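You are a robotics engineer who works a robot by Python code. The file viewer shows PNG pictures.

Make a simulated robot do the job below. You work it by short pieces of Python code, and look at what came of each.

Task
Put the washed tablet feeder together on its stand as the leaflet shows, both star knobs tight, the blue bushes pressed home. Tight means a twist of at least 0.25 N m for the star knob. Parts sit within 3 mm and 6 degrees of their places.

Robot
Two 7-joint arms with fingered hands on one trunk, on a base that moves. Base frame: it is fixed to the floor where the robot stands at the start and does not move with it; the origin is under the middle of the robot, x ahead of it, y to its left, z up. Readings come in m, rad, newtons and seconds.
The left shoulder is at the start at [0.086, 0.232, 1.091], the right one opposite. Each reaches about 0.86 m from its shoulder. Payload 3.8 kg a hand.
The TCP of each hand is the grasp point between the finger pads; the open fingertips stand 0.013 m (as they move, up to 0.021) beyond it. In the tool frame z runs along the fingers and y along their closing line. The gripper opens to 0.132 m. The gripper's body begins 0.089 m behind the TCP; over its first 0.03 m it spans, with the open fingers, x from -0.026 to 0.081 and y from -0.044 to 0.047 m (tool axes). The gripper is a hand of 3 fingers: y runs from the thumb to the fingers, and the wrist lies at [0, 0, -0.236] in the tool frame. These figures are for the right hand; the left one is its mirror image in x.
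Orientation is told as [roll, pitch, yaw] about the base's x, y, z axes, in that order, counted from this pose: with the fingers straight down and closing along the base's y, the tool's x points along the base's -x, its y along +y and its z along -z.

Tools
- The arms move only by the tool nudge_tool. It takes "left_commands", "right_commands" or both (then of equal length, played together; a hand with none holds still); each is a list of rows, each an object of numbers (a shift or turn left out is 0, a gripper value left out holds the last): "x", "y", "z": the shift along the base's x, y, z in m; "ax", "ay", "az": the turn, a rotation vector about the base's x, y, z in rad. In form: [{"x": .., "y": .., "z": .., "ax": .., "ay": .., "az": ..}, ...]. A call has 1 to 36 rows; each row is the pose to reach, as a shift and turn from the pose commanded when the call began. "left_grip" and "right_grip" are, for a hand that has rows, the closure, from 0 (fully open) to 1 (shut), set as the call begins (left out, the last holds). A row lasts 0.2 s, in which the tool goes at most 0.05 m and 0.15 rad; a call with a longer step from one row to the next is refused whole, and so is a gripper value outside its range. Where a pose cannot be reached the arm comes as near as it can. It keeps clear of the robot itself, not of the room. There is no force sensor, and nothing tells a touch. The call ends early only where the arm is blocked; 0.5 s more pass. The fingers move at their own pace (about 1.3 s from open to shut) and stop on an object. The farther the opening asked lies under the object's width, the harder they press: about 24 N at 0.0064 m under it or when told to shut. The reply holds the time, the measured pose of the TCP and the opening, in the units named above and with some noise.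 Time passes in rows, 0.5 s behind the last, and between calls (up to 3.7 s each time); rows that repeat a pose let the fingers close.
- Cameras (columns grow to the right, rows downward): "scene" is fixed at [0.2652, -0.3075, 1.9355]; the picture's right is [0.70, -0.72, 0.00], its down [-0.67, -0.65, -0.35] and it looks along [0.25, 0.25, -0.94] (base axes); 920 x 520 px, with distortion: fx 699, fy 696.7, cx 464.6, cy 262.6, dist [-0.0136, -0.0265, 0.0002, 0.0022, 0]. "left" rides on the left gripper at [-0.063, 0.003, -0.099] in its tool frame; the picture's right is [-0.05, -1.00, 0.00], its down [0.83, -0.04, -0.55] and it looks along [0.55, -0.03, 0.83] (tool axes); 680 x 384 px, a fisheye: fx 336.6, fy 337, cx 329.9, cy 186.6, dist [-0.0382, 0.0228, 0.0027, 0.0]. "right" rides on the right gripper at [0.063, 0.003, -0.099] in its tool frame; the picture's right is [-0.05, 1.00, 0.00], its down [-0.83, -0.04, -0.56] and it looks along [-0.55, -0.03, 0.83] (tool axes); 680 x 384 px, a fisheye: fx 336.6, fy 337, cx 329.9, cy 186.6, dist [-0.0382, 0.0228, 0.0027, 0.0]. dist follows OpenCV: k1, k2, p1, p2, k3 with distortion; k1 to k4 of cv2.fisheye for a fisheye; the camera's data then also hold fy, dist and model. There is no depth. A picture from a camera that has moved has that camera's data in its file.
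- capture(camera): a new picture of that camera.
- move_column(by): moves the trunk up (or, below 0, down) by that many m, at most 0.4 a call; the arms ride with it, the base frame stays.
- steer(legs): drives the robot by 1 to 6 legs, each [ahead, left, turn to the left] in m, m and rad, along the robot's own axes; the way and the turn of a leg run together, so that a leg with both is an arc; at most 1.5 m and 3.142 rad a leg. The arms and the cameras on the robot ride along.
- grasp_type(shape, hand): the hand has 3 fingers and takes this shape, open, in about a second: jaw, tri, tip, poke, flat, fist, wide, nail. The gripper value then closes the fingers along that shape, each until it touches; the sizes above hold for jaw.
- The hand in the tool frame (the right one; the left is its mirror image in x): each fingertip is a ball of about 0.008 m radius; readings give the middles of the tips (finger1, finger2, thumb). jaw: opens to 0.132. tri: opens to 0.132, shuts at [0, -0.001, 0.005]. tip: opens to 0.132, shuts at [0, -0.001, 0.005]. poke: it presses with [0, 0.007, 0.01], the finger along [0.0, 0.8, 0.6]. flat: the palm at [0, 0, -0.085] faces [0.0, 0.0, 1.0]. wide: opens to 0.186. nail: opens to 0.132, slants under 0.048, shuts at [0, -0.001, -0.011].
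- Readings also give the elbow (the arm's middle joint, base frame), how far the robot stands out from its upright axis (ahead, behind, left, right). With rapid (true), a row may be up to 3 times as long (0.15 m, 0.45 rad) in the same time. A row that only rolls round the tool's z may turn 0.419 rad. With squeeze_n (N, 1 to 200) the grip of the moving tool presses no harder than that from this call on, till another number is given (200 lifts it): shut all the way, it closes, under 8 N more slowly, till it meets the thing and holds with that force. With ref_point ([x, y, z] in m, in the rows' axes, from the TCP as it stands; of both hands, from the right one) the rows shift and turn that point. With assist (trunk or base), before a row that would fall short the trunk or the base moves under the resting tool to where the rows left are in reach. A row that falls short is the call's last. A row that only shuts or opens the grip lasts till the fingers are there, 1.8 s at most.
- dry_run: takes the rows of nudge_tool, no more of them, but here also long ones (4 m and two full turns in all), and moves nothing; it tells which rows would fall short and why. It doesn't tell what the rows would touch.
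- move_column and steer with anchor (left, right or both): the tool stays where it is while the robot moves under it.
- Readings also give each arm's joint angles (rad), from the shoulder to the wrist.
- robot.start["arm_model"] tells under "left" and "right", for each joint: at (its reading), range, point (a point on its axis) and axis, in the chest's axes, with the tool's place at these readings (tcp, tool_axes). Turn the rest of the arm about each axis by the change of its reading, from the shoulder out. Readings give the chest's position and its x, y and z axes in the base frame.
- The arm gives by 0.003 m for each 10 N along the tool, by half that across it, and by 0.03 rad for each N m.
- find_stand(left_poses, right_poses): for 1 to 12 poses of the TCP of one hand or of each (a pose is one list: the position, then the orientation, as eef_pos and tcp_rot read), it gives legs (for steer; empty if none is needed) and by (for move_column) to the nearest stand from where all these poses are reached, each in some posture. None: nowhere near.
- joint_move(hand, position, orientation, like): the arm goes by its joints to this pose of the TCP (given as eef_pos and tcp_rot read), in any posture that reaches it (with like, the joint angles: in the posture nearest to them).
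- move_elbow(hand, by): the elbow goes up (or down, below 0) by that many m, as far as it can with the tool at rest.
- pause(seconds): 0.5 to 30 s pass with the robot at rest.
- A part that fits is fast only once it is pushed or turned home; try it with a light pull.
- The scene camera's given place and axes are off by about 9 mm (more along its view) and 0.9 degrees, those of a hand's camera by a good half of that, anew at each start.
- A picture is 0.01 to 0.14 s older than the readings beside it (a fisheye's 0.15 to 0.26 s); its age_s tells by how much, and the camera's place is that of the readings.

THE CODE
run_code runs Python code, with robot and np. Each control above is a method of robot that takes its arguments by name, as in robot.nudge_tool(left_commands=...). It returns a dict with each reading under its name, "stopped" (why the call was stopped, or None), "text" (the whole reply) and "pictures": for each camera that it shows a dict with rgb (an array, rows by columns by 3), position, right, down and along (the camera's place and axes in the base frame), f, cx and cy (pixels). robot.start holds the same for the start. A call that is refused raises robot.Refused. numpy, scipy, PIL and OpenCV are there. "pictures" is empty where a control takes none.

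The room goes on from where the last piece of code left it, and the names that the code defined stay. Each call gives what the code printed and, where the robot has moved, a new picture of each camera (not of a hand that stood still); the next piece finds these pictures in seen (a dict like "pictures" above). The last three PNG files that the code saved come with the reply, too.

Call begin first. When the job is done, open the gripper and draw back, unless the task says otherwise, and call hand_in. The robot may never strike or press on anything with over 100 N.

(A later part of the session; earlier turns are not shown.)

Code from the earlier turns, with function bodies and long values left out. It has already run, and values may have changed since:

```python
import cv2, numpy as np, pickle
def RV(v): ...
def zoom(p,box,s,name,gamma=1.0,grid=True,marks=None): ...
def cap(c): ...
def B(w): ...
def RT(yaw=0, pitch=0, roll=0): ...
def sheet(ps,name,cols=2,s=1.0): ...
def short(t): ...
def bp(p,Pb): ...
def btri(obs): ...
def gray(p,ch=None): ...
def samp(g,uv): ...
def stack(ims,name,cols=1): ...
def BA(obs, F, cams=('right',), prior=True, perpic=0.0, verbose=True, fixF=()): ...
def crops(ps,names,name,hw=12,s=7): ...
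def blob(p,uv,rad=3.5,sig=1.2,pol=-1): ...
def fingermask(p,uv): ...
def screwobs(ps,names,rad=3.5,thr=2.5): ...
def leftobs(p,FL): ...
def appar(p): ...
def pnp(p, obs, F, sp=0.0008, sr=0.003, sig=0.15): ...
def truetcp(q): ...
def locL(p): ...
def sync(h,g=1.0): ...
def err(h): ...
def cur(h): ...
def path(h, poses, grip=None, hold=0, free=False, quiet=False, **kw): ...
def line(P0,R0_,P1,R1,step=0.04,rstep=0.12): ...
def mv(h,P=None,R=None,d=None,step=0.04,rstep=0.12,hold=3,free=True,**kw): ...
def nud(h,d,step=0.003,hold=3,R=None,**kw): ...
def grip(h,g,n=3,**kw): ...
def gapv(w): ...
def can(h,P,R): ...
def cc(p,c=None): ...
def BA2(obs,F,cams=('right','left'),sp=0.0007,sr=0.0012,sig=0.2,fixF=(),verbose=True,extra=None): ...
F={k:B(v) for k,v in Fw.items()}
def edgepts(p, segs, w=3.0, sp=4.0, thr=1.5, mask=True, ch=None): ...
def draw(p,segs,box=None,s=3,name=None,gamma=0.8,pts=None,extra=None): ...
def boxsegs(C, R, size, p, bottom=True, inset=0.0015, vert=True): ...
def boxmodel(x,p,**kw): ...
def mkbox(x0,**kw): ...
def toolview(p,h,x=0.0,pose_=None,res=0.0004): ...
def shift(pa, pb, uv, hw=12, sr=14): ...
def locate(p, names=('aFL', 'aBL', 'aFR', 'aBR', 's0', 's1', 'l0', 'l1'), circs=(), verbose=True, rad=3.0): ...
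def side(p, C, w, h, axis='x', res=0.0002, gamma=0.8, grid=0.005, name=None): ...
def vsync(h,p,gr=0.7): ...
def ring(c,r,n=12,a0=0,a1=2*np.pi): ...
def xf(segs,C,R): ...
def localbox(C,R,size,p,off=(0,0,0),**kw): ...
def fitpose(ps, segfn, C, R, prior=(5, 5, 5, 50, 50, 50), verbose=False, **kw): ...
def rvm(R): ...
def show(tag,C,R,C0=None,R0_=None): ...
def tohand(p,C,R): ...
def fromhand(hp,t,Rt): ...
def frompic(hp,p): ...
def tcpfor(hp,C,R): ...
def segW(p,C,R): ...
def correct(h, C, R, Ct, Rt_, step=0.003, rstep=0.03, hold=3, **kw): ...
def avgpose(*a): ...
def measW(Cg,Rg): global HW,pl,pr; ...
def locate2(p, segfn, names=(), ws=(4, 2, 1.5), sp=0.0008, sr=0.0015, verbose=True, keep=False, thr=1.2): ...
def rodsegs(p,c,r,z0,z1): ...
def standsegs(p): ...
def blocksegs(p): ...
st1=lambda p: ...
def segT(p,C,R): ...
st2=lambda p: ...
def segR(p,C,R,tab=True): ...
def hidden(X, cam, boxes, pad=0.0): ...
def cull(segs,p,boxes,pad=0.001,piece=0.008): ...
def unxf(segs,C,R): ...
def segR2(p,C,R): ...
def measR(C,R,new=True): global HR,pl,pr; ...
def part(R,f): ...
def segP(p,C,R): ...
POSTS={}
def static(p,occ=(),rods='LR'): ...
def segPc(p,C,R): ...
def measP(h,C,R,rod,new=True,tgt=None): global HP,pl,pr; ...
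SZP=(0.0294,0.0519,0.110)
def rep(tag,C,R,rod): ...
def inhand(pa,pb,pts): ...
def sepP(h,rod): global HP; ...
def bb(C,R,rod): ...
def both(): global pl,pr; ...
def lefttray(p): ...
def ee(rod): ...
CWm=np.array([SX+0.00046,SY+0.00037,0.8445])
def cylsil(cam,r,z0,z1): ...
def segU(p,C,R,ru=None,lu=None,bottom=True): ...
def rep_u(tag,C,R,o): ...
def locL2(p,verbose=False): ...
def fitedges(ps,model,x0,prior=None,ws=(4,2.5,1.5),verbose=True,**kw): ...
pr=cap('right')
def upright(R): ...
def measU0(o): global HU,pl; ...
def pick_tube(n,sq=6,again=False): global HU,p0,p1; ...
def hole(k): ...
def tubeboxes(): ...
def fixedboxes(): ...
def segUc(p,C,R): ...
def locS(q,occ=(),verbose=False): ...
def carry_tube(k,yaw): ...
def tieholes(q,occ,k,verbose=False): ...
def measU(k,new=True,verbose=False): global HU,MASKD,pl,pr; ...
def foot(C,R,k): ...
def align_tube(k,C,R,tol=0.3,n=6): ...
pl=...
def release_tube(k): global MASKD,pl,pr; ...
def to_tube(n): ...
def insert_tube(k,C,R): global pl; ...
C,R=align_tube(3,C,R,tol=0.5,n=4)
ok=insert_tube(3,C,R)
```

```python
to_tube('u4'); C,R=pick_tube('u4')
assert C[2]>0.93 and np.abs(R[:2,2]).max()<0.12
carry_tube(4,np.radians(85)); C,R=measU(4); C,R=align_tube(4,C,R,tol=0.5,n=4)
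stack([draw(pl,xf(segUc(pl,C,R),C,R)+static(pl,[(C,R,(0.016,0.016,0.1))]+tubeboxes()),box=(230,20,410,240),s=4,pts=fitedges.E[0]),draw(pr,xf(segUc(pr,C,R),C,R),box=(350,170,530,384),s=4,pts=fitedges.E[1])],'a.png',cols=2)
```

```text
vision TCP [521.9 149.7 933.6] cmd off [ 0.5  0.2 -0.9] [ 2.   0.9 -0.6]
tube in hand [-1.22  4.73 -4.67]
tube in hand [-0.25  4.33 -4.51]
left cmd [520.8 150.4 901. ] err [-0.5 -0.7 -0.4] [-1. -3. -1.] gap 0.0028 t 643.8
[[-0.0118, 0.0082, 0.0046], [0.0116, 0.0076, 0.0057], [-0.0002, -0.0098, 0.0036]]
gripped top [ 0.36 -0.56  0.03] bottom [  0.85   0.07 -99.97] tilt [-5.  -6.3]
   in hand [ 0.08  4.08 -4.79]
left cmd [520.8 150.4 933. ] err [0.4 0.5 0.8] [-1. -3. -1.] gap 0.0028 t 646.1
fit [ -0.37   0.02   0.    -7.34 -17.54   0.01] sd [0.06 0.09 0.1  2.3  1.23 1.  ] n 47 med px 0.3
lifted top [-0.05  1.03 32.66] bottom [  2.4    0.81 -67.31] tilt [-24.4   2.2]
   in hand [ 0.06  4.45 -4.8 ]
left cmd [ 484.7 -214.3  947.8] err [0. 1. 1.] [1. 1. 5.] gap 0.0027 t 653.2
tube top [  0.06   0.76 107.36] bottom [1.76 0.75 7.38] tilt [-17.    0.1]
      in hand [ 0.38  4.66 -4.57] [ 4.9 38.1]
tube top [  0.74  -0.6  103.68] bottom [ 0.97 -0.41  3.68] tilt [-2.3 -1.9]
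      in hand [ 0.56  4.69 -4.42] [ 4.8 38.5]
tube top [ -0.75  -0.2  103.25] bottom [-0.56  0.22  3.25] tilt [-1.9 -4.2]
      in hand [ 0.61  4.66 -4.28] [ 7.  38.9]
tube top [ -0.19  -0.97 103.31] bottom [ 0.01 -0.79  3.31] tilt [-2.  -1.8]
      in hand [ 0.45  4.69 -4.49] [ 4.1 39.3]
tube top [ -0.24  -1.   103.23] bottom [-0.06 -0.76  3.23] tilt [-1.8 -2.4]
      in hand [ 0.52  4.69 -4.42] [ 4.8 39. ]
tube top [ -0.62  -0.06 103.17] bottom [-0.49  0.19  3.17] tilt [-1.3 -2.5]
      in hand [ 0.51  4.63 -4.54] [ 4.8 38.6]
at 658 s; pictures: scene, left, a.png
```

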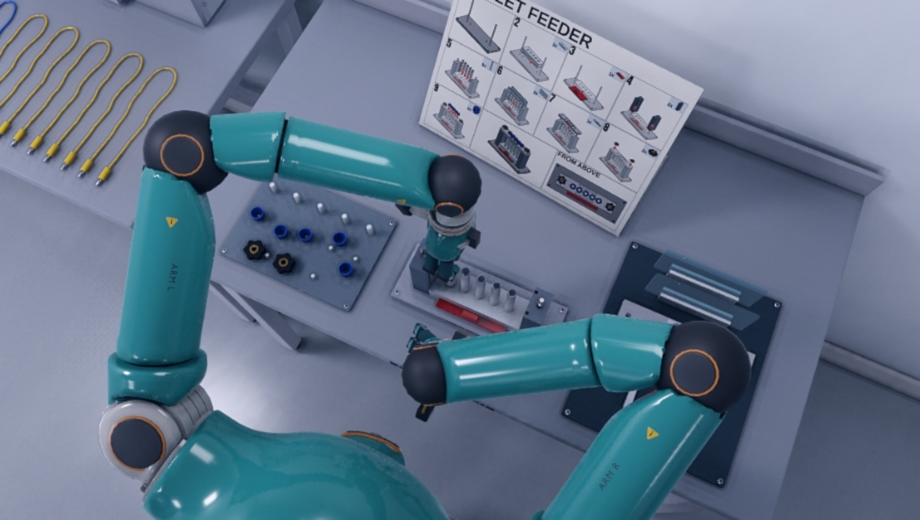

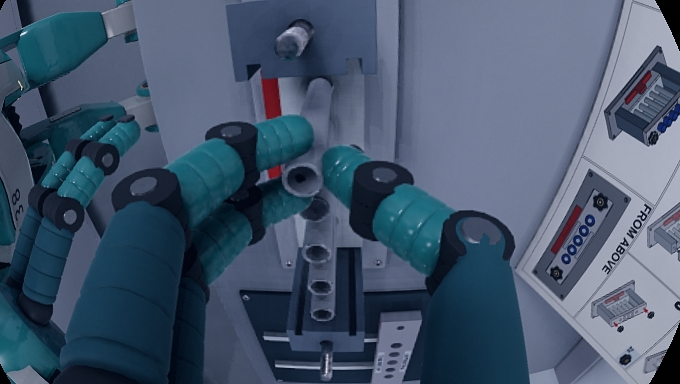

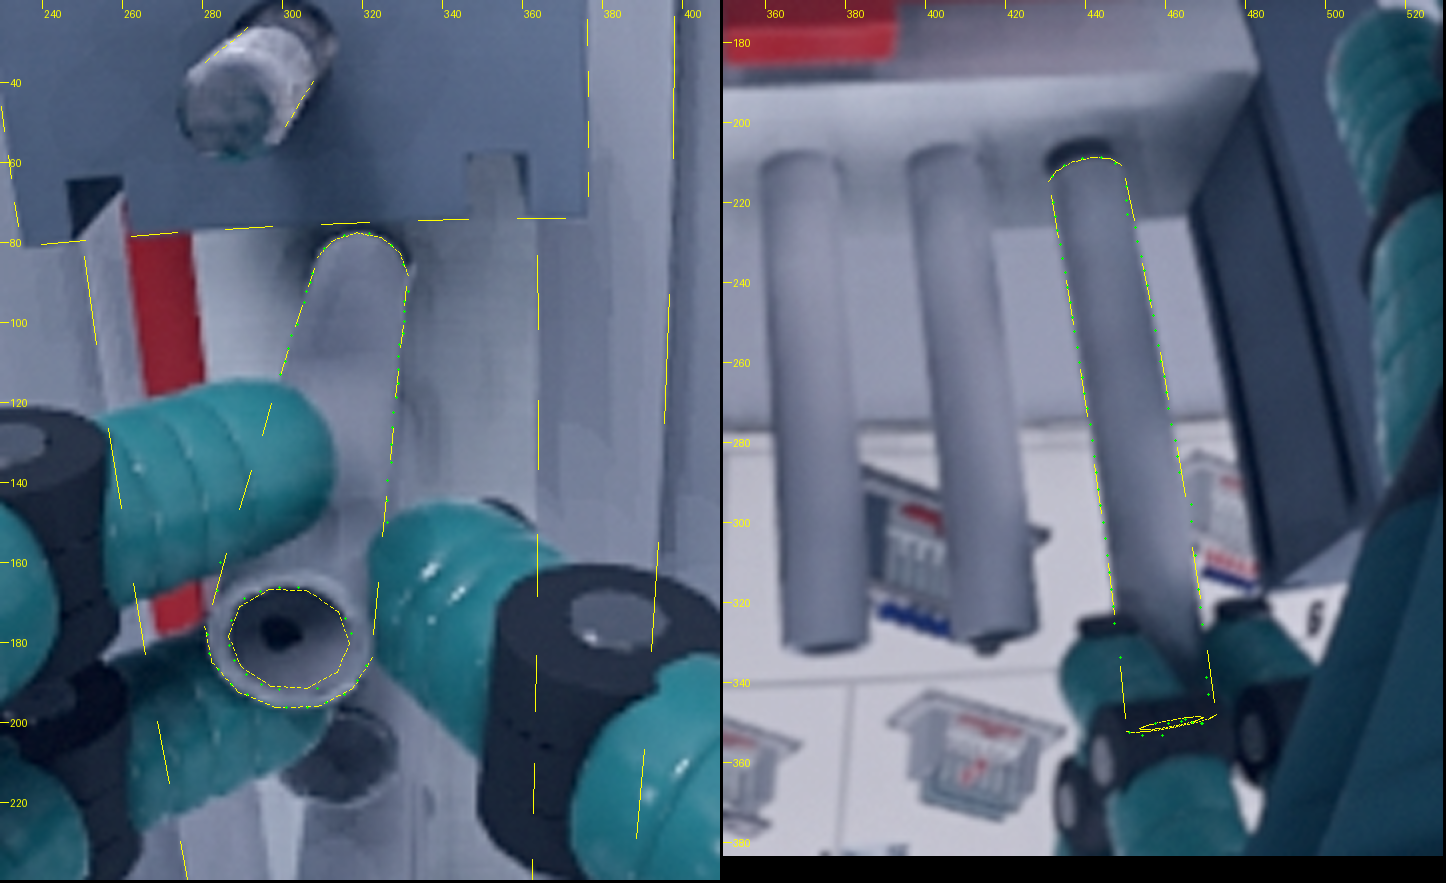

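```python
ok=insert_tube(4,C,R)
print(ok)
if ok: release_tube(4)
```

```text
tube top [-0.5   0.27 98.14] bottom [-0.31  0.17 -1.86] tilt [-1.9  1. ]
      in hand [ 0.32  4.63 -4.7 ] [ 1.7 39. ]
   ring [-0.04 -0.05  1.  ]
   ring [-0.07 -0.03  1.  ]
   ring [-0.09 -0.04  0.99]
   ring [-0.14  0.62  0.97]
tube top [-0.14  0.55 86.07] bottom [ -0.25  -0.64 -13.92] tilt [ 1.2 11.9]
      in hand [-0.3   4.5  -5.95] [-9.6 37.5]
True
standing top [-0.26  0.1  85.87] bottom [ -0.02  -0.25 -14.13] tilt [-2.5  3.6]
at 670 s; pictures: scene, left
```

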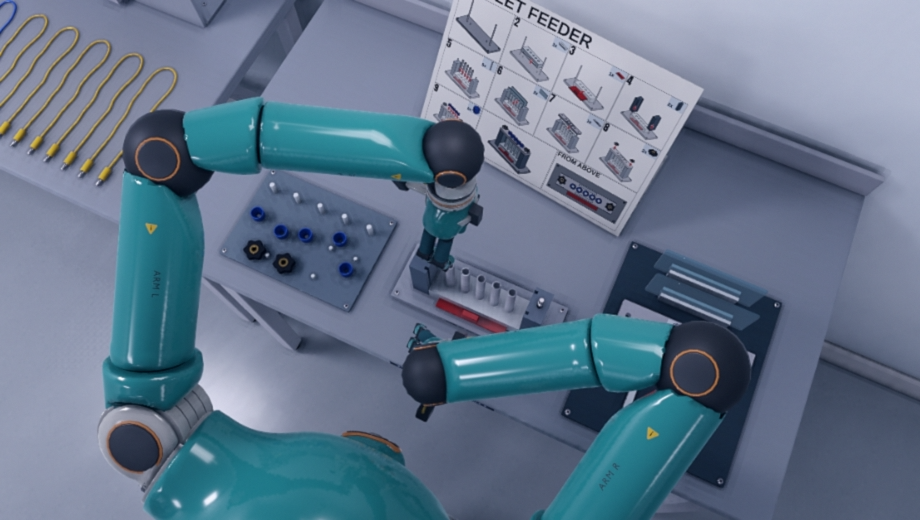

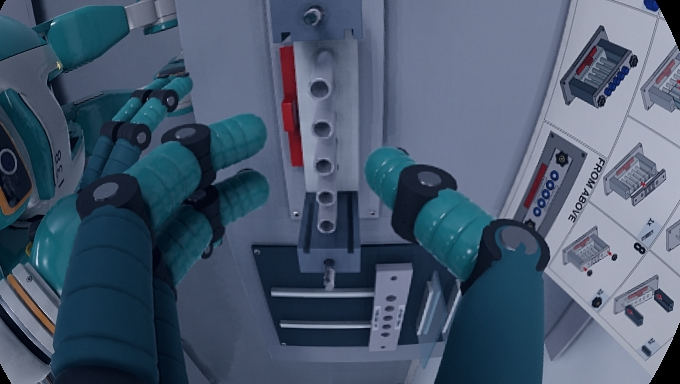

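```python
import inspect,glob,re
src={}
for f in sorted(glob.glob('/workdir/runs/start0/lib*.py'),key=lambda s:int(re.findall(r'lib(\d+)',s)[0])):
    t=open(f).read()
    for m in re.finditer(r'^def (\w+)\(.*?(?=^\S|\Z)',t,flags=re.S|re.M):
        pass
    import ast
    try:
        tr=ast.parse(t)
    except Exception as e:
        print(f,e);continue
    for n in tr.body:
        if isinstance(n,ast.FunctionDef): src[n.name]=ast.get_source_segment(t,n)
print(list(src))
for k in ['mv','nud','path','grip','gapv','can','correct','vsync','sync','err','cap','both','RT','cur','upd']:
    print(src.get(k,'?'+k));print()
```

```text
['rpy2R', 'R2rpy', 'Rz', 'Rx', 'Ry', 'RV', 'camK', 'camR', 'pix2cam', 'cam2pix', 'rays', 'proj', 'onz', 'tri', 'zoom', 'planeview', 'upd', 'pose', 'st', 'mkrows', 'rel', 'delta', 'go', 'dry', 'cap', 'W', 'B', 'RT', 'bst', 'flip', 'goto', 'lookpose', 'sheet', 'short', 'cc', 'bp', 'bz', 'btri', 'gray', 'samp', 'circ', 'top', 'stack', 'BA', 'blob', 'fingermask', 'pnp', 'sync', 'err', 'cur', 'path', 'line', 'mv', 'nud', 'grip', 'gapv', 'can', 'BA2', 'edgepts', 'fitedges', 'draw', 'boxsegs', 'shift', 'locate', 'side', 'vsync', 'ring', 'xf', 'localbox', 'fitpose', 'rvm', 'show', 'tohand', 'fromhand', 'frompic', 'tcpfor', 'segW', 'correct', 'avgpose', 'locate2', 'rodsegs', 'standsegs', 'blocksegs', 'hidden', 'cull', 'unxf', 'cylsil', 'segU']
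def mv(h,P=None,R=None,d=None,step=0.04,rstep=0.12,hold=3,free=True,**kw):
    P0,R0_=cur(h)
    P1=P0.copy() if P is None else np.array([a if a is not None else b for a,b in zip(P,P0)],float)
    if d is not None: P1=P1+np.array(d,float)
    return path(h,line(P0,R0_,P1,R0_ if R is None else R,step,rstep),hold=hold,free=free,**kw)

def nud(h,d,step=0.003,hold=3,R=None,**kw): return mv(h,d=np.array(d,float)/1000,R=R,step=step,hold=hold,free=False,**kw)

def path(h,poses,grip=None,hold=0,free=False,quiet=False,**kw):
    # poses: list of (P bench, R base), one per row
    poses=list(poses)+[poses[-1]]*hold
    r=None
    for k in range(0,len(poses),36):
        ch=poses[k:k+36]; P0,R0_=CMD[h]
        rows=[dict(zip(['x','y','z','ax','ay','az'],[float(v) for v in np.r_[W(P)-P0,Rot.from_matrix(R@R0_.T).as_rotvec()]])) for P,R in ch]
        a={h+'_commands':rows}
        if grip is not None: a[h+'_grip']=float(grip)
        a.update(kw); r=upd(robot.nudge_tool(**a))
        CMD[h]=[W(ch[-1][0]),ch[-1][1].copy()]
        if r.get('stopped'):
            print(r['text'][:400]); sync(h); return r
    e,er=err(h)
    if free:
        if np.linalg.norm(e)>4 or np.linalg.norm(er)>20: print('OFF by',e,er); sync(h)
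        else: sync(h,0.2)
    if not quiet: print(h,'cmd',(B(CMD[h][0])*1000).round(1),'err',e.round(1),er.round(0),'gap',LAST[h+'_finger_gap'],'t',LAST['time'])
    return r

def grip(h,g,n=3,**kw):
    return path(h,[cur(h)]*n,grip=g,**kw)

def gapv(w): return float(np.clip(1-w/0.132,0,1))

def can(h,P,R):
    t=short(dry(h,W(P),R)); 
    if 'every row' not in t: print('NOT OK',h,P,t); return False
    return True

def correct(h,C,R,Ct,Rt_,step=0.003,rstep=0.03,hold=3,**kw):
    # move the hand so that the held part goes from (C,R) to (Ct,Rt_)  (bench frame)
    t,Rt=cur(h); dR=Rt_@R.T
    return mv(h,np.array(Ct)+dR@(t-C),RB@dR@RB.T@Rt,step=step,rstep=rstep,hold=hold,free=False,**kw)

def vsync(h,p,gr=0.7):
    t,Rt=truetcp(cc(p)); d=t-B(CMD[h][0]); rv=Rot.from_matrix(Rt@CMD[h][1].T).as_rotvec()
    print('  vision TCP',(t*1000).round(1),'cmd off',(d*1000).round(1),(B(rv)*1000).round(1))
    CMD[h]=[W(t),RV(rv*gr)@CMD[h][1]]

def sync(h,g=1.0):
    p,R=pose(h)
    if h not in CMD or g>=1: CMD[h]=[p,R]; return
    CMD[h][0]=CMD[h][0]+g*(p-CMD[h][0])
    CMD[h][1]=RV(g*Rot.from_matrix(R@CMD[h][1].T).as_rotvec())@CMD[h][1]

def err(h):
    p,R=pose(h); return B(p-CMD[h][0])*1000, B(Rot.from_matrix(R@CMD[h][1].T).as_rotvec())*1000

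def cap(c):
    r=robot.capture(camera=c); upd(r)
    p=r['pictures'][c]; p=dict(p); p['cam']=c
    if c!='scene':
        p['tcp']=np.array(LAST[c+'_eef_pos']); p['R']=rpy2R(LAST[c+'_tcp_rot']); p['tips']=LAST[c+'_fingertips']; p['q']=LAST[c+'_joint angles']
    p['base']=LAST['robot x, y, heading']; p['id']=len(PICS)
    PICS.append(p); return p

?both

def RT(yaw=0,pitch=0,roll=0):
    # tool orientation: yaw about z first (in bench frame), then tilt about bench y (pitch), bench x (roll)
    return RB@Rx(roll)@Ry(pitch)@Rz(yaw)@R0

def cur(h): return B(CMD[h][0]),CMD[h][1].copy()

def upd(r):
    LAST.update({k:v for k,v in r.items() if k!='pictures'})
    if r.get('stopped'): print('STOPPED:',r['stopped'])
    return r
at 670 s; pictures: none, as the robot has not moved
```

```python
import os
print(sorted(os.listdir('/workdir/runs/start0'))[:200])
def getsrc(name):
    out=None
    for f in sorted(glob.glob('/workdir/runs/start0/lib*.py'),key=lambda s:int(re.findall(r'lib(\d+)',s)[0])):
        t=open(f).read()
        try: tr=ast.parse(t)
        except: continue
        for n in tr.body:
            if isinstance(n,ast.FunctionDef) and n.name==name: out=ast.get_source_segment(t,n)
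    if out is None:
        try: out=inspect.getsource(globals()[name])
        except Exception as e: out='?'+name+str(inspect.signature(globals()[name]))
    return out
for k in ['both','locS','st2','static','truetcp','cc','bp','bz','btri','edgepts','locL2','mkbox','boxsegs','localbox','cull','hidden','fixedboxes','circ']:
    print(getsrc(k));print()
```

```text
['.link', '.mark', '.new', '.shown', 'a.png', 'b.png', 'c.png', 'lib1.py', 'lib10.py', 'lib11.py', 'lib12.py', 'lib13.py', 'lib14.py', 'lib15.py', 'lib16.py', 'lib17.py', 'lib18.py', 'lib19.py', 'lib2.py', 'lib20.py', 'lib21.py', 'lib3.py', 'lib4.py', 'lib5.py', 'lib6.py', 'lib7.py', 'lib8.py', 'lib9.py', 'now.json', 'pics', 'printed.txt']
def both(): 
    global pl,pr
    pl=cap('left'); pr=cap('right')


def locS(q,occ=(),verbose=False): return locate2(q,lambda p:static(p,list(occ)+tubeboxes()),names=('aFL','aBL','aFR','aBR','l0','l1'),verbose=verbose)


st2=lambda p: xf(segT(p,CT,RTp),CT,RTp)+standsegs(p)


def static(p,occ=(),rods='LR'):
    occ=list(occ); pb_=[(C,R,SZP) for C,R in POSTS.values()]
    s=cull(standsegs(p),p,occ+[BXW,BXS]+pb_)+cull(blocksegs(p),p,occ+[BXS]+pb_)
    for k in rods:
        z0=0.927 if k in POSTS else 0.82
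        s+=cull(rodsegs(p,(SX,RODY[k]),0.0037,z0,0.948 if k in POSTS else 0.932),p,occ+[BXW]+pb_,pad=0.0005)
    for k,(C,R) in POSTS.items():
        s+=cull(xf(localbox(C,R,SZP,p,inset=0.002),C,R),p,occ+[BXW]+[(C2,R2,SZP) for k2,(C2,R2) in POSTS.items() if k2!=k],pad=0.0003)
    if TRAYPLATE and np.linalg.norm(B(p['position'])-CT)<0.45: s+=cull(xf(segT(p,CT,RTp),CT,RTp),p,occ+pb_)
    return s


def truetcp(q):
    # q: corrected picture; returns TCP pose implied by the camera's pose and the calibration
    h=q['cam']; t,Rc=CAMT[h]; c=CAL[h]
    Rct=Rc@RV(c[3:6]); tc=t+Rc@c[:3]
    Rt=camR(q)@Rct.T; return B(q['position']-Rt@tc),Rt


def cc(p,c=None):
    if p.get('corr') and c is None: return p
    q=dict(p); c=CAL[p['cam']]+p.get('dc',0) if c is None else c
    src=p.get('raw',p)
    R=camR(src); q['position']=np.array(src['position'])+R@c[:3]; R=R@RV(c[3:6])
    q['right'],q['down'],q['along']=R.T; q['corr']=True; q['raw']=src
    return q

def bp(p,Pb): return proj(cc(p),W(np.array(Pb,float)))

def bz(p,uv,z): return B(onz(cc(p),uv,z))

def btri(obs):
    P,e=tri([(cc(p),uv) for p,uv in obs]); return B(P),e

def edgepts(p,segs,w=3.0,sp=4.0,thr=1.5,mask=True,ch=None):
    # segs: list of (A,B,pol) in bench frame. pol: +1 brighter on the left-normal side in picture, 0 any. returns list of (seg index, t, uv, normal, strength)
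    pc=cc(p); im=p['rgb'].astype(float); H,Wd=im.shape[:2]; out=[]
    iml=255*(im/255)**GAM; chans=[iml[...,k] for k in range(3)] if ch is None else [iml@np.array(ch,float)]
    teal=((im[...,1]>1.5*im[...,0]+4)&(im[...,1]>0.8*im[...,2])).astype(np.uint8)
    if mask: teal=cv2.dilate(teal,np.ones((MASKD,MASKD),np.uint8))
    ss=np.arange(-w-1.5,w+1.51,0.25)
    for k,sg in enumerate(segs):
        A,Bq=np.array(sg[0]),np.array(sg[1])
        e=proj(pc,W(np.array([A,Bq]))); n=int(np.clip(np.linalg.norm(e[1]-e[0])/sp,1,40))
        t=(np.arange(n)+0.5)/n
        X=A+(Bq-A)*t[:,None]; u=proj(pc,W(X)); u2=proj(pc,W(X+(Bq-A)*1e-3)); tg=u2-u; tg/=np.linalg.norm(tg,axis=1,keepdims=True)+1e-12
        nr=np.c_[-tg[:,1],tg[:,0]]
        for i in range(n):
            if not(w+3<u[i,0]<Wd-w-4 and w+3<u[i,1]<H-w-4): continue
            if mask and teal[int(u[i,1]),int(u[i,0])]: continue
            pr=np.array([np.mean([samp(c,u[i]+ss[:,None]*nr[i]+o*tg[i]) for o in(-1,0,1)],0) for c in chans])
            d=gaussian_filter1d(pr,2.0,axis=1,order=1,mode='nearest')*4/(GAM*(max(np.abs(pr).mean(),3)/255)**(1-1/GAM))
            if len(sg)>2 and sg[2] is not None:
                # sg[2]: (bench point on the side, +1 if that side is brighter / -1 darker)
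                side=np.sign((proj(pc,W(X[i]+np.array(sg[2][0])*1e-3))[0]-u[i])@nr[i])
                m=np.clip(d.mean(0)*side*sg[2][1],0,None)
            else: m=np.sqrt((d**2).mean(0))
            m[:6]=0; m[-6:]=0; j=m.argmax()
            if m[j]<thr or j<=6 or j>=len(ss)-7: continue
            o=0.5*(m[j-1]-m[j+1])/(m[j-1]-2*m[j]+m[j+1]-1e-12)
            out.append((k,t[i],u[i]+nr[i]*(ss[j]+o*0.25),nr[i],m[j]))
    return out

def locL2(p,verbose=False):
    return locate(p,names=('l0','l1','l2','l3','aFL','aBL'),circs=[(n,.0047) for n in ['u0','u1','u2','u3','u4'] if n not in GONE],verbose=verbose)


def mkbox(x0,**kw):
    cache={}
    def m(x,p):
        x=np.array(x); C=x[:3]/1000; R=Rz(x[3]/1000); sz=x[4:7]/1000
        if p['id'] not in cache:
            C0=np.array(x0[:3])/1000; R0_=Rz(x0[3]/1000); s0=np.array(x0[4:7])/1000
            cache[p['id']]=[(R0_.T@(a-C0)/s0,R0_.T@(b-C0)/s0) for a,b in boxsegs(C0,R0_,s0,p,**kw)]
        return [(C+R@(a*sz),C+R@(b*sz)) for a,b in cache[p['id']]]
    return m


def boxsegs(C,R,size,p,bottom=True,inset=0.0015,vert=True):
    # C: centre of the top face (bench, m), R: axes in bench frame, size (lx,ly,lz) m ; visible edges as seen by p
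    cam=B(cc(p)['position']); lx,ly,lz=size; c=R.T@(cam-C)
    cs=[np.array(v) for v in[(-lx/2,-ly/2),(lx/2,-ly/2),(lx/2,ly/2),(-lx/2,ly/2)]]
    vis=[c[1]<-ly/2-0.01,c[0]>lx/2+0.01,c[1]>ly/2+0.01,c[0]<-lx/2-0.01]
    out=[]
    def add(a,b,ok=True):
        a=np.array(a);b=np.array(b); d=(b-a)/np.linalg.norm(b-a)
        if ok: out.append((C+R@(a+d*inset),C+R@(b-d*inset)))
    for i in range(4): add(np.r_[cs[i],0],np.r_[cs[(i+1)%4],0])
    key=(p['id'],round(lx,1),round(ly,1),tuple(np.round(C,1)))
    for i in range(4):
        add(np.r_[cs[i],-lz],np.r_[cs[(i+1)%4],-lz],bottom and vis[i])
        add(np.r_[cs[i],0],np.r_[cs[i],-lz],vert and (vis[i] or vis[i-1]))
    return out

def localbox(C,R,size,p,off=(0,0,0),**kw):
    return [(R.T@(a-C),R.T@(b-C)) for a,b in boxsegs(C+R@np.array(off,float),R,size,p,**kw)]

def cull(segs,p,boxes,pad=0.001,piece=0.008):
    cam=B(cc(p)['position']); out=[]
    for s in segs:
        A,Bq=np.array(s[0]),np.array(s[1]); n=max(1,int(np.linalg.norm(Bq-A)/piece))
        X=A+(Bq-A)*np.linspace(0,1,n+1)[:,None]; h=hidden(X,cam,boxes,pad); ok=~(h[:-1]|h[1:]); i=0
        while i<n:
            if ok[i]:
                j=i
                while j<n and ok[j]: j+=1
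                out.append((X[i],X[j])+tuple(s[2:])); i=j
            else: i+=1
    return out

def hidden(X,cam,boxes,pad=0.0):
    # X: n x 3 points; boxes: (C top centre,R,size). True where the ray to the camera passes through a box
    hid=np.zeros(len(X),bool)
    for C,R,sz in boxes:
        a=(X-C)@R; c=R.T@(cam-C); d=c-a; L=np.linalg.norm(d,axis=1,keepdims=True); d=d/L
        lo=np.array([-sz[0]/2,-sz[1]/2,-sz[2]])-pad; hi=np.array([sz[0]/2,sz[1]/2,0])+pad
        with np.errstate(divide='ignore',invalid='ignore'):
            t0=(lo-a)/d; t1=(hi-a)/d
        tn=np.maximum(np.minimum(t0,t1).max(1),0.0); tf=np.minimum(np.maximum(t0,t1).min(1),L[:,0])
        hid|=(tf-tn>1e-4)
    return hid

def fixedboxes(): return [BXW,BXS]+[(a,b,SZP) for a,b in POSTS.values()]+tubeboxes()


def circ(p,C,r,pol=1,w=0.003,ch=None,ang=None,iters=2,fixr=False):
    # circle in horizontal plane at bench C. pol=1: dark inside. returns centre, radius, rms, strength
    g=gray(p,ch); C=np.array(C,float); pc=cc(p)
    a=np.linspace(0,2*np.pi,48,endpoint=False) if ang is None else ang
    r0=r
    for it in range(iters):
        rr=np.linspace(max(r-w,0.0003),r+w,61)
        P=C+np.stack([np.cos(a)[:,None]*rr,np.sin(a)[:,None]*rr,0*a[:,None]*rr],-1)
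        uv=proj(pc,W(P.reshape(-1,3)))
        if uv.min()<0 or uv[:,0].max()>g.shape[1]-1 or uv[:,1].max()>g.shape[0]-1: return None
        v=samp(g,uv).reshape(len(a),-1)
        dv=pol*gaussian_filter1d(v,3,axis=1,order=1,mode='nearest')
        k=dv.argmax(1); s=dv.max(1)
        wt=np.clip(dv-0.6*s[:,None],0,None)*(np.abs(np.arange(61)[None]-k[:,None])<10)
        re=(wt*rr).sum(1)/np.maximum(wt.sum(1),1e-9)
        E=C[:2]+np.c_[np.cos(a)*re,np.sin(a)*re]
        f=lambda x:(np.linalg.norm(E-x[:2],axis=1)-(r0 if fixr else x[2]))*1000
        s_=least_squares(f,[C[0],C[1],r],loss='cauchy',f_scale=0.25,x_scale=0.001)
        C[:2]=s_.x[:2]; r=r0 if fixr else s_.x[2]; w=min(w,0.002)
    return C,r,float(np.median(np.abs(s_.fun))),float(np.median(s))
at 670 s; pictures: none, as the robot has not moved
```

```python
print(cur('left')[0],cur('right')[0])
mv('left',(None,None,1.04))
mv('left',(0.42,-0.05,1.04))
mv('right',(None,None,1.03))
mv('right',(0.50,-0.596,1.03),RT(0,0.0))
pp=[cap('right')]
for Pq,Rq in [((0.58,-0.596,0.99),RT(0,0)),((0.64,-0.596,0.97),RT(0,0)),((0.62,-0.66,0.97),RT(np.pi/2,0))]:
    if can('right',Pq,Rq):
        mv('right',Pq,Rq); pp.append(cap('right'))
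sheet(pp,'a.png')
print([p['id'] for p in pp])
```

```text
[ 0.4845 -0.2142  1.0202] [ 0.3651 -0.2851  0.9003]
left cmd [ 484.5 -214.7 1039.9] err [ 0.  -2.4 -0.3] [ 3. -2. -4.] gap 0.0335 t 670.5
left cmd [ 419.8  -49.8 1040. ] err [-0.8  1.2  0.1] [ 0. -1. -3.] gap 0.0335 t 672.3
right cmd [ 365.  -285.3 1030.1] err [-0.4 -1.   0.3] [1. 3. 0.] gap 0.1314 t 673.8
right cmd [ 500.5 -595.8 1029.6] err [ 2.7  0.9 -2. ] [ 2. -3.  2.] gap 0.1314 t 676.4
right cmd [ 579.9 -595.9  989.9] err [-0.3  0.5 -0.6] [ 2. -5.  2.] gap 0.1314 t 677.8
right cmd [ 640.2 -595.9  970. ] err [0.8 0.3 0. ] [ 2. -3.  2.] gap 0.1314 t 678.8
right cmd [ 619.9 -659.9  970.2] err [-0.5  0.6  0.8] [ 2. -1.  2.] gap 0.1314 t 682.3
[398, 399, 400, 401]
at 682 s; pictures: scene, right, left, a.png
```

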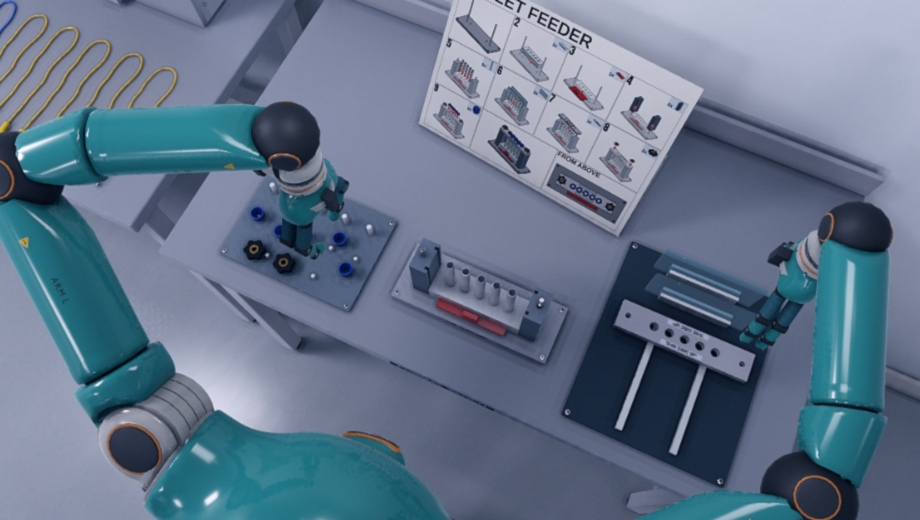

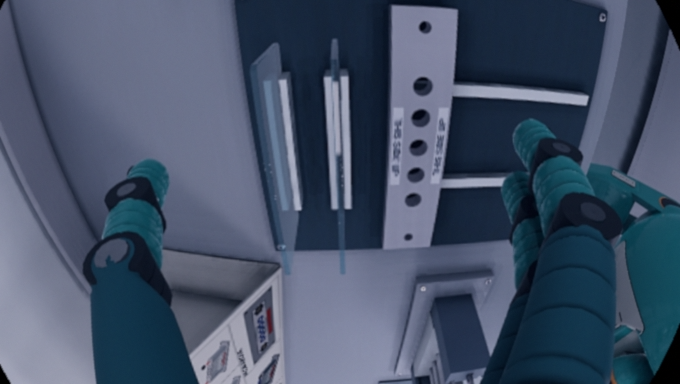

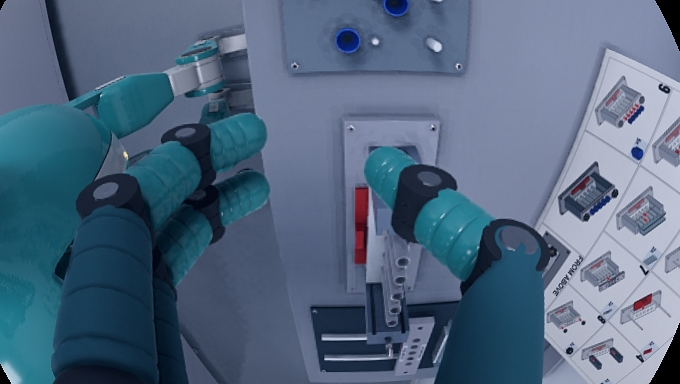

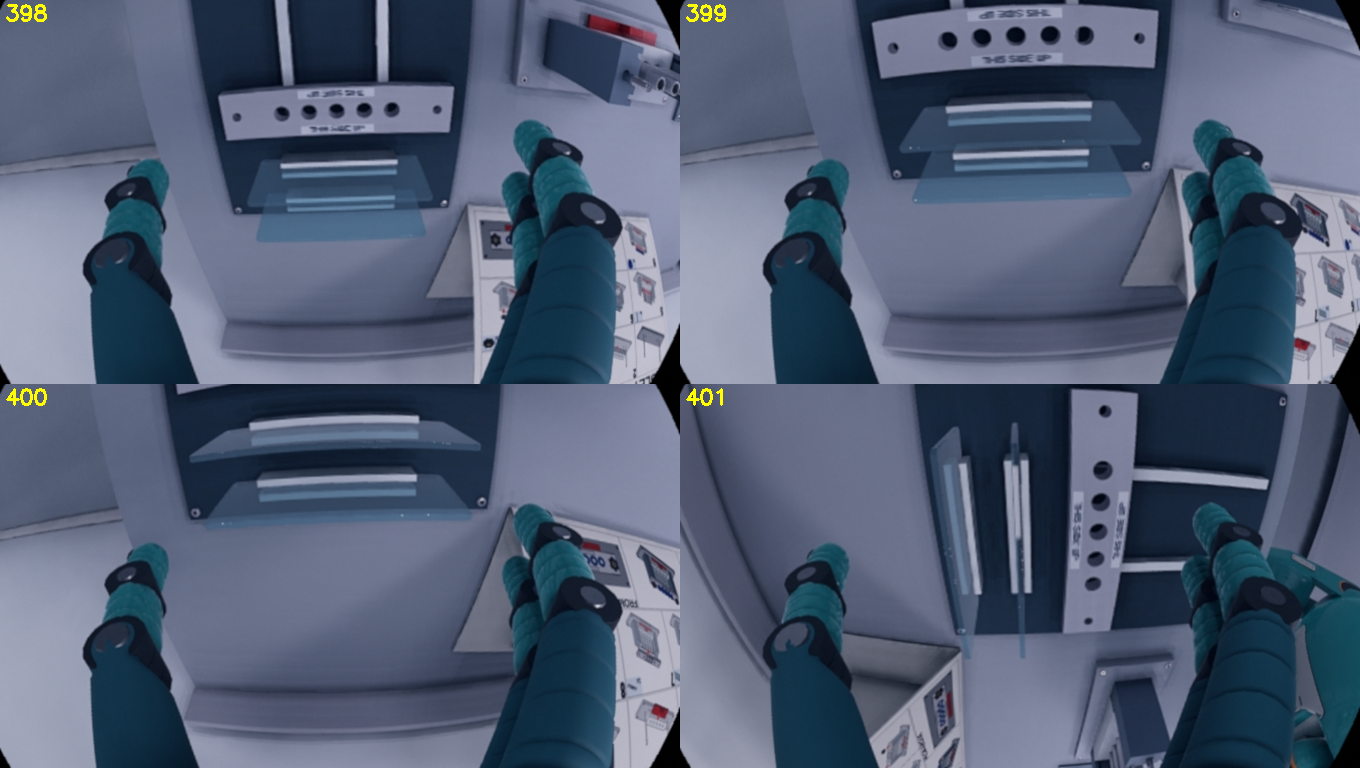

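```python
print({k:(F[k]*1000).round(1) for k in F})
for p in pp: locate2(p,st2,names=('s0','s1','s2','s3','aFR','aBR'))
ims=[zoom(pp[0],(230,140,450,250),4,None,gamma=0.7),zoom(pp[1],(210,85,470,215),4,None,gamma=0.7),zoom(pp[2],(180,15,500,155),4,None,gamma=0.7)]
stack(ims,'a.png')
zoom(pp[3],(235,25,375,285),4,'b.png',gamma=0.7)
```

```text
{'w0': array([ 408.1, -544.7,  845.5]), 'w1': array([ 408.1, -570.7,  845.6]), 'w2': array([ 408.2, -596.6,  845.6]), 'w3': array([ 408.2, -622.5,  845.6]), 'w4': array([ 408.2, -648.5,  845.6]), 't0': array([ 556. , -499.6,  829.1]), 't1': array([ 562. , -541.9,  822.4]), 't2': array([ 561.4, -568.8,  822.6]), 't3': array([ 561.4, -596.1,  822.1]), 't4': array([ 561.1, -622.8,  822.6]), 't5': array([ 560.6, -649.6,  823.3]), 't6': array([ 556. , -693.3,  829.4]), 's0': array([ 372.9, -469.7,  808.2]), 's1': array([ 686.3, -469.5,  809.5]), 's2': array([ 373.3, -722.9,  809.2]), 'aFL': array([ 435.8, -134.6,  816.4]), 'aBL': array([ 524. , -134.6,  816.6]), 'aFR': array([ 435.9, -398.6,  816.3]), 'aBR': array([ 523.9, -398.6,  816.4]), 'pL': array([ 481.2, -195.7,  818.3]), 'pR': array([ 481.4, -337.7,  818.4]), 'rL': array([ 479.9, -170.1,  949.9]), 'rR': array([ 480.1, -364.1,  950.9]), 'hA': array([ 377.4, -296. ,  910.5]), 's3': array([ 686.5, -723.1,  809.2]), 'l0': array([381. , -66.5, 808.1]), 'l1': array([548.8, -66.7, 808.6]), 'l2': array([381. , 173.5, 807.9]), 'l3': array([549.2, 173.4, 808. ]), 'k0': array([401.3,  63.3, 821.7]), 'k1': array([401.2, 121.2, 821.9]), 'u0': array([517.6, -42.7, 906.2]), 'u4': array([517. , 149.4, 906. ]), 'hB': array([510.7, 237.7, 910.6]), 'u1': array([516.9,   5.4, 906.1]), 'u2': array([517. ,  53.4, 906.1]), 'u3': array([517. , 101.4, 906. ])}
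loc 398 n 298 1 [ 0.1 -0.2 -1.5  0.7  0.5  2.1] med px 0.2
loc 399 n 237 3 [-0.1 -0.2 -0.4  0.5 -0.1 -0.4] med px 0.18
loc 400 n 4 2 [ 0.2 -0.5 -0.4  0.5  0.2  0. ] med px 0.16
loc 401 n 246 2 [-0.1 -0.2 -0.6 -0.3  0.3 -0.4] med px 0.2
at 682 s; pictures: a.png, b.png
```

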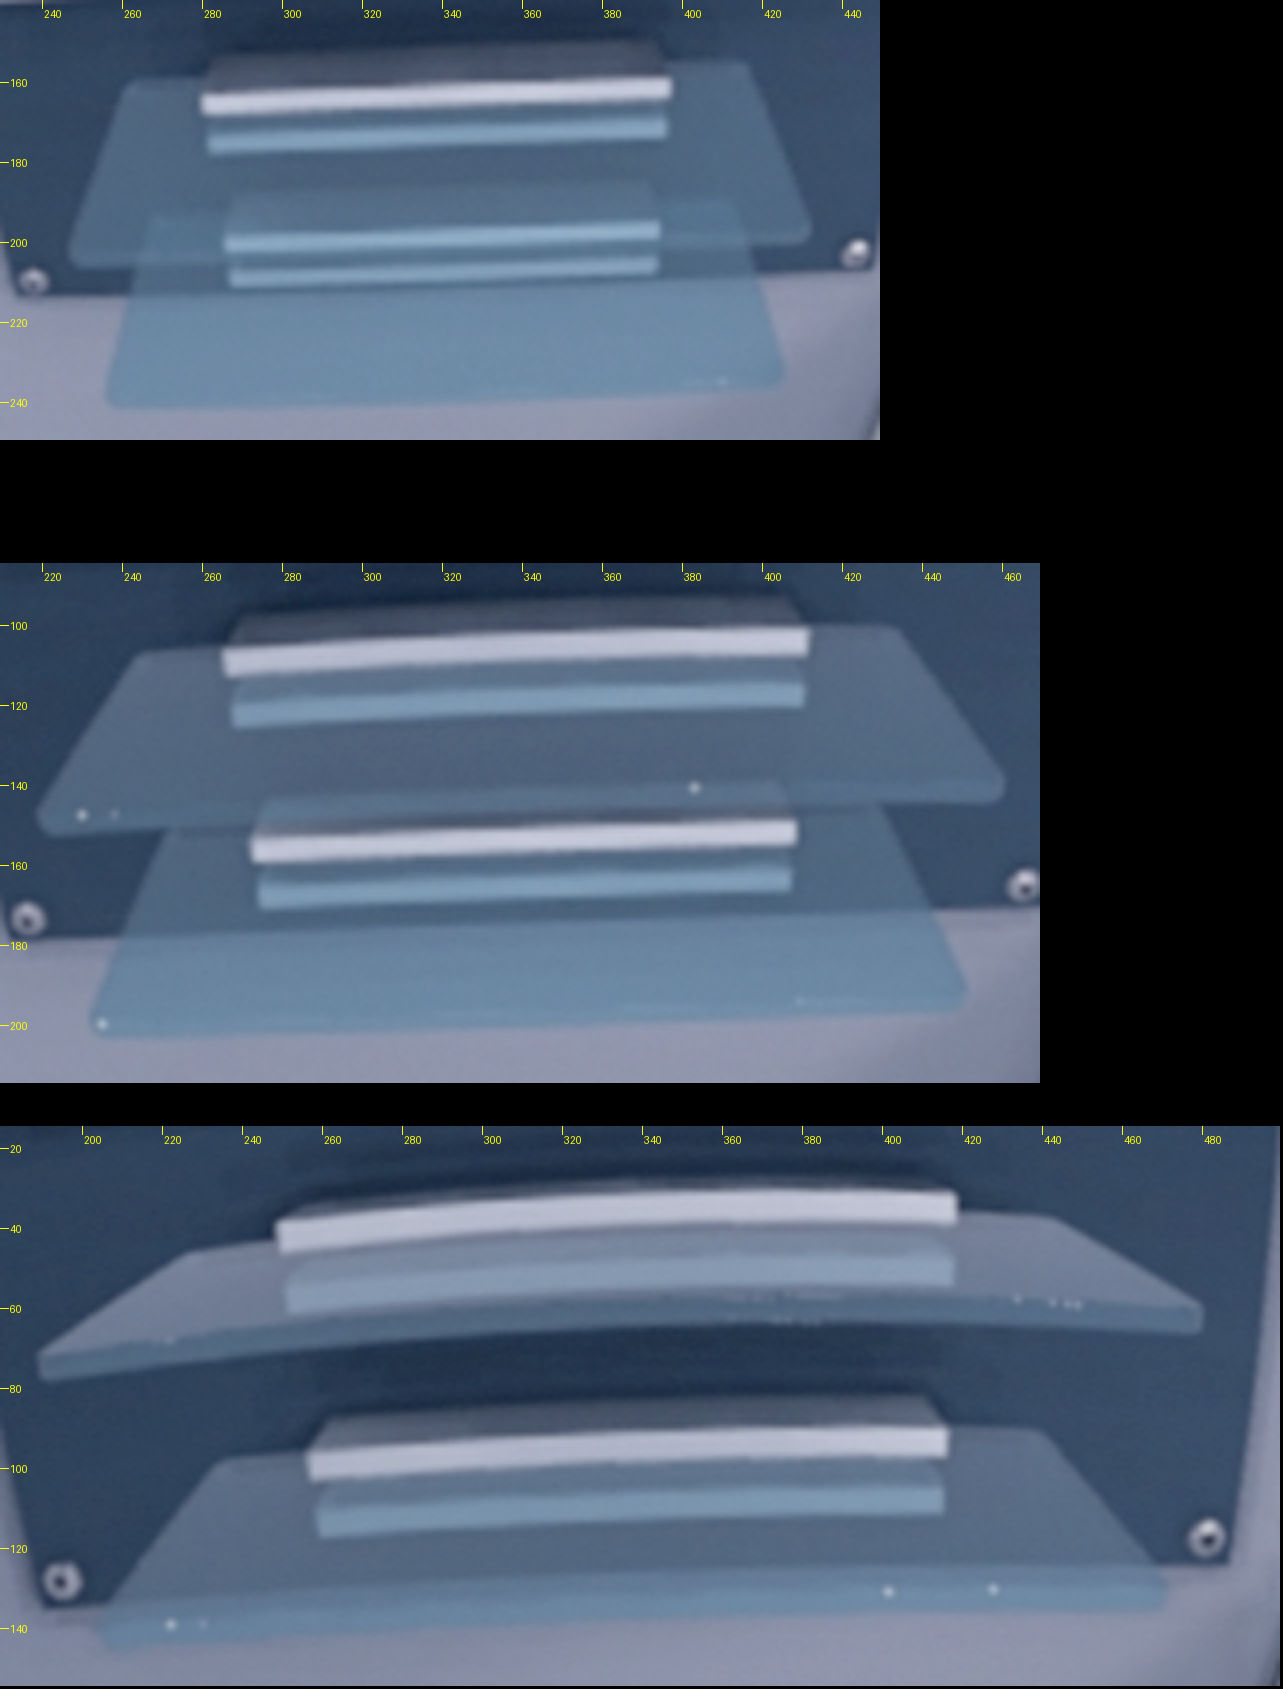

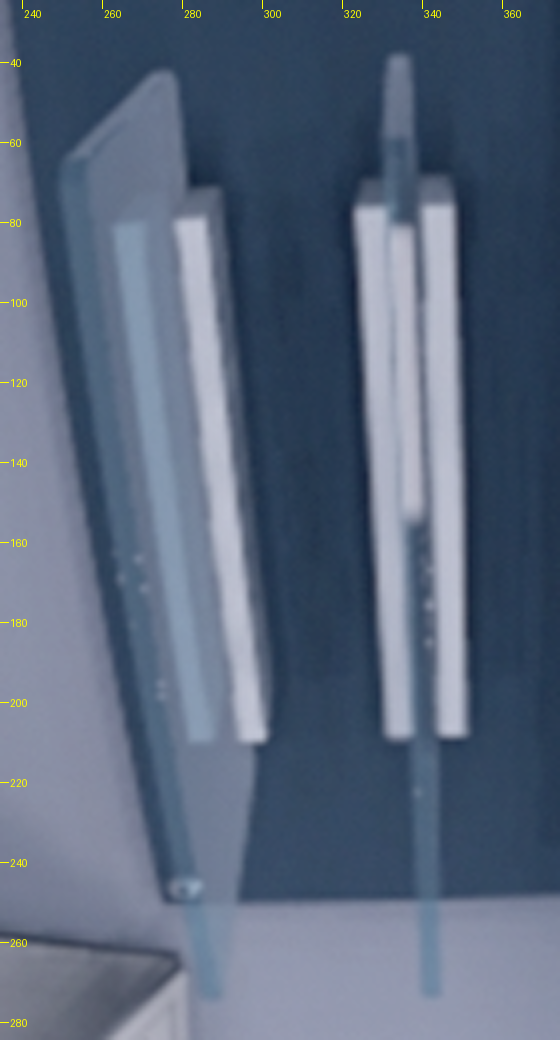

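```python
def T3(uvs): 
    X,e=btri([(p,np.array(u,float)) for p,u in zip(pp,uvs) if u is not None]); print((X*1000).round(1),np.round(e,1)); return X
for u in [[(246.5,206.5),(219,152.5),(189.5,78.5),(331,58)],[(432.5,200),(460.5,144),(480,66),(340,274)],[(261,159),(244,106.5),(226,46),(337,38)],[(416.5,154.5),(434,100),(442,37),None],
          [(255.5,241.5),(232,203),(205,145),(249,64)],[(425.5,236),(451.5,196.5),(471,135.5),(284,274.5)],[(267,192),None,(233,97.5),(278,42)],[(412,189),None,(440,90),None]]: T3(u)
```

```text
[ 622.1 -681.9  884.8] [0.6 0.2 1.1 1.4]
[ 622.2 -511.5  884.3] [0.7 0.4 1.  0.4]
[ 617.8 -681.9  805.9] [0.4 0.  0.2 0.7]
[ 617.8 -511.2  806.8] [0.5 0.4 1.1]
[ 667.7 -682.   883.6] [0.6 0.2 1.2 0.6]
[ 668.1 -511.5  883.6] [0.2 0.5 1.  0.6]
[ 662.6 -682.   806.3] [0.6 0.8 1.4]
[ 661.4 -512.7  810.7] [0.2 0.3]
at 682 s; pictures: none, as the robot has not moved
```

```python
code='''
SZN=np.array([0.004,0.171,0.0785])
def paneloc(C,R,p,sz=None,inset=0.003,inner=False):
    # silhouette edges of a thin box (top centre C) in the part's frame
    sz=SZN if sz is None else sz
    c=R.T@(B(cc(p)['position'])-C); lo=np.array([-sz[0]/2,-sz[1]/2,-sz[2]]); hi=np.array([sz[0]/2,sz[1]/2,0.]); out=[]
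    vis=lambda ax,s:(c[ax]>hi[ax]) if s else (c[ax]<lo[ax])
    for ax in range(3):
        a,b=[i for i in range(3) if i!=ax]
        for sa in(0,1):
            for sb in(0,1):
                va,vb=vis(a,sa),vis(b,sb)
                if va!=vb or (inner and va and vb):
                    A=np.zeros(3); A[a]=(lo,hi)[sa][a]; A[b]=(lo,hi)[sb][b]; Bq=A.copy(); ins=min(inset,0.25*sz[ax]); A[ax]=lo[ax]+ins; Bq[ax]=hi[ax]-ins
                    out.append((A,Bq))
    return out
'''
open('lib22.py','w').write(code); exec(code)
PAN={}
for nm,C0 in [('near',np.array([0.620,-0.5966,0.8845])),('far',np.array([0.6655,-0.5966,0.8842]))]:
    hold=[(np.array([x,-0.5966,0.8255]),np.eye(3),np.array([0.018,0.112,0.02])) for x in(0.620,0.665)]
    loc={p['id']:[((a-C0-[0,0,0])/SZN,(b-C0)/SZN) for a,b in cull(xf(paneloc(C0,np.eye(3),p),C0,np.eye(3)),p,hold,pad=0.001)] for p in pp}
    def m(x,p):
        sz=SZN+x[6:9]/1000; return xf([(a*sz,b*sz) for a,b in loc[p['id']]],C0+x[:3]/1000,RV(x[3:6]/1000))
    x=fitedges(pp,m,np.zeros(9),prior=[3,3,3,20,50,20,1,3,3],ws=(2.5,1.5,1.5),mask=False,thr=0.8)
    PAN[nm]=(C0+x[:3]/1000,RV(x[3:6]/1000)); show(nm,*PAN[nm]); print(SZN*1000+x[6:])
    stack([draw(p,m(x,p),s=3,pts=E,gamma=0.7) for p,E in zip(pp[:3],fitedges.E)],'a.png' if nm=='near' else 'b.png')
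print(getsrc('segP')); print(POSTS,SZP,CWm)
```

```text
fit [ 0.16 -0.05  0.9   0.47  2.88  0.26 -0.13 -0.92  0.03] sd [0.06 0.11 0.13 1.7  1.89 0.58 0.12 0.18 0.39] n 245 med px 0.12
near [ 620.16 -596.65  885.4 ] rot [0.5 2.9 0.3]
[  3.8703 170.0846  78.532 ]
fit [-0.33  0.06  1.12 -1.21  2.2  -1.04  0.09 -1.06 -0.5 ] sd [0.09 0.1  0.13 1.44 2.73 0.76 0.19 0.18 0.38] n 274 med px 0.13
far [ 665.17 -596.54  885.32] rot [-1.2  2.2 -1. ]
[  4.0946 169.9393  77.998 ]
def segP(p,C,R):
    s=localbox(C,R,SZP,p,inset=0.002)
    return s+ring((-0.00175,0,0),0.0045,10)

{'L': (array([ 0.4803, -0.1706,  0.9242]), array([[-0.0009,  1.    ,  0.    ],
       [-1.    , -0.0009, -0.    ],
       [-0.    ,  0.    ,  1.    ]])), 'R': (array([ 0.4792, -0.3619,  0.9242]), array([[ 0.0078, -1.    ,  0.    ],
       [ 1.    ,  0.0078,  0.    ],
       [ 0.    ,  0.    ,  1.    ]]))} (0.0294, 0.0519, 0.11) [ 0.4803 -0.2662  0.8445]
at 682 s; pictures: a.png, b.png
```

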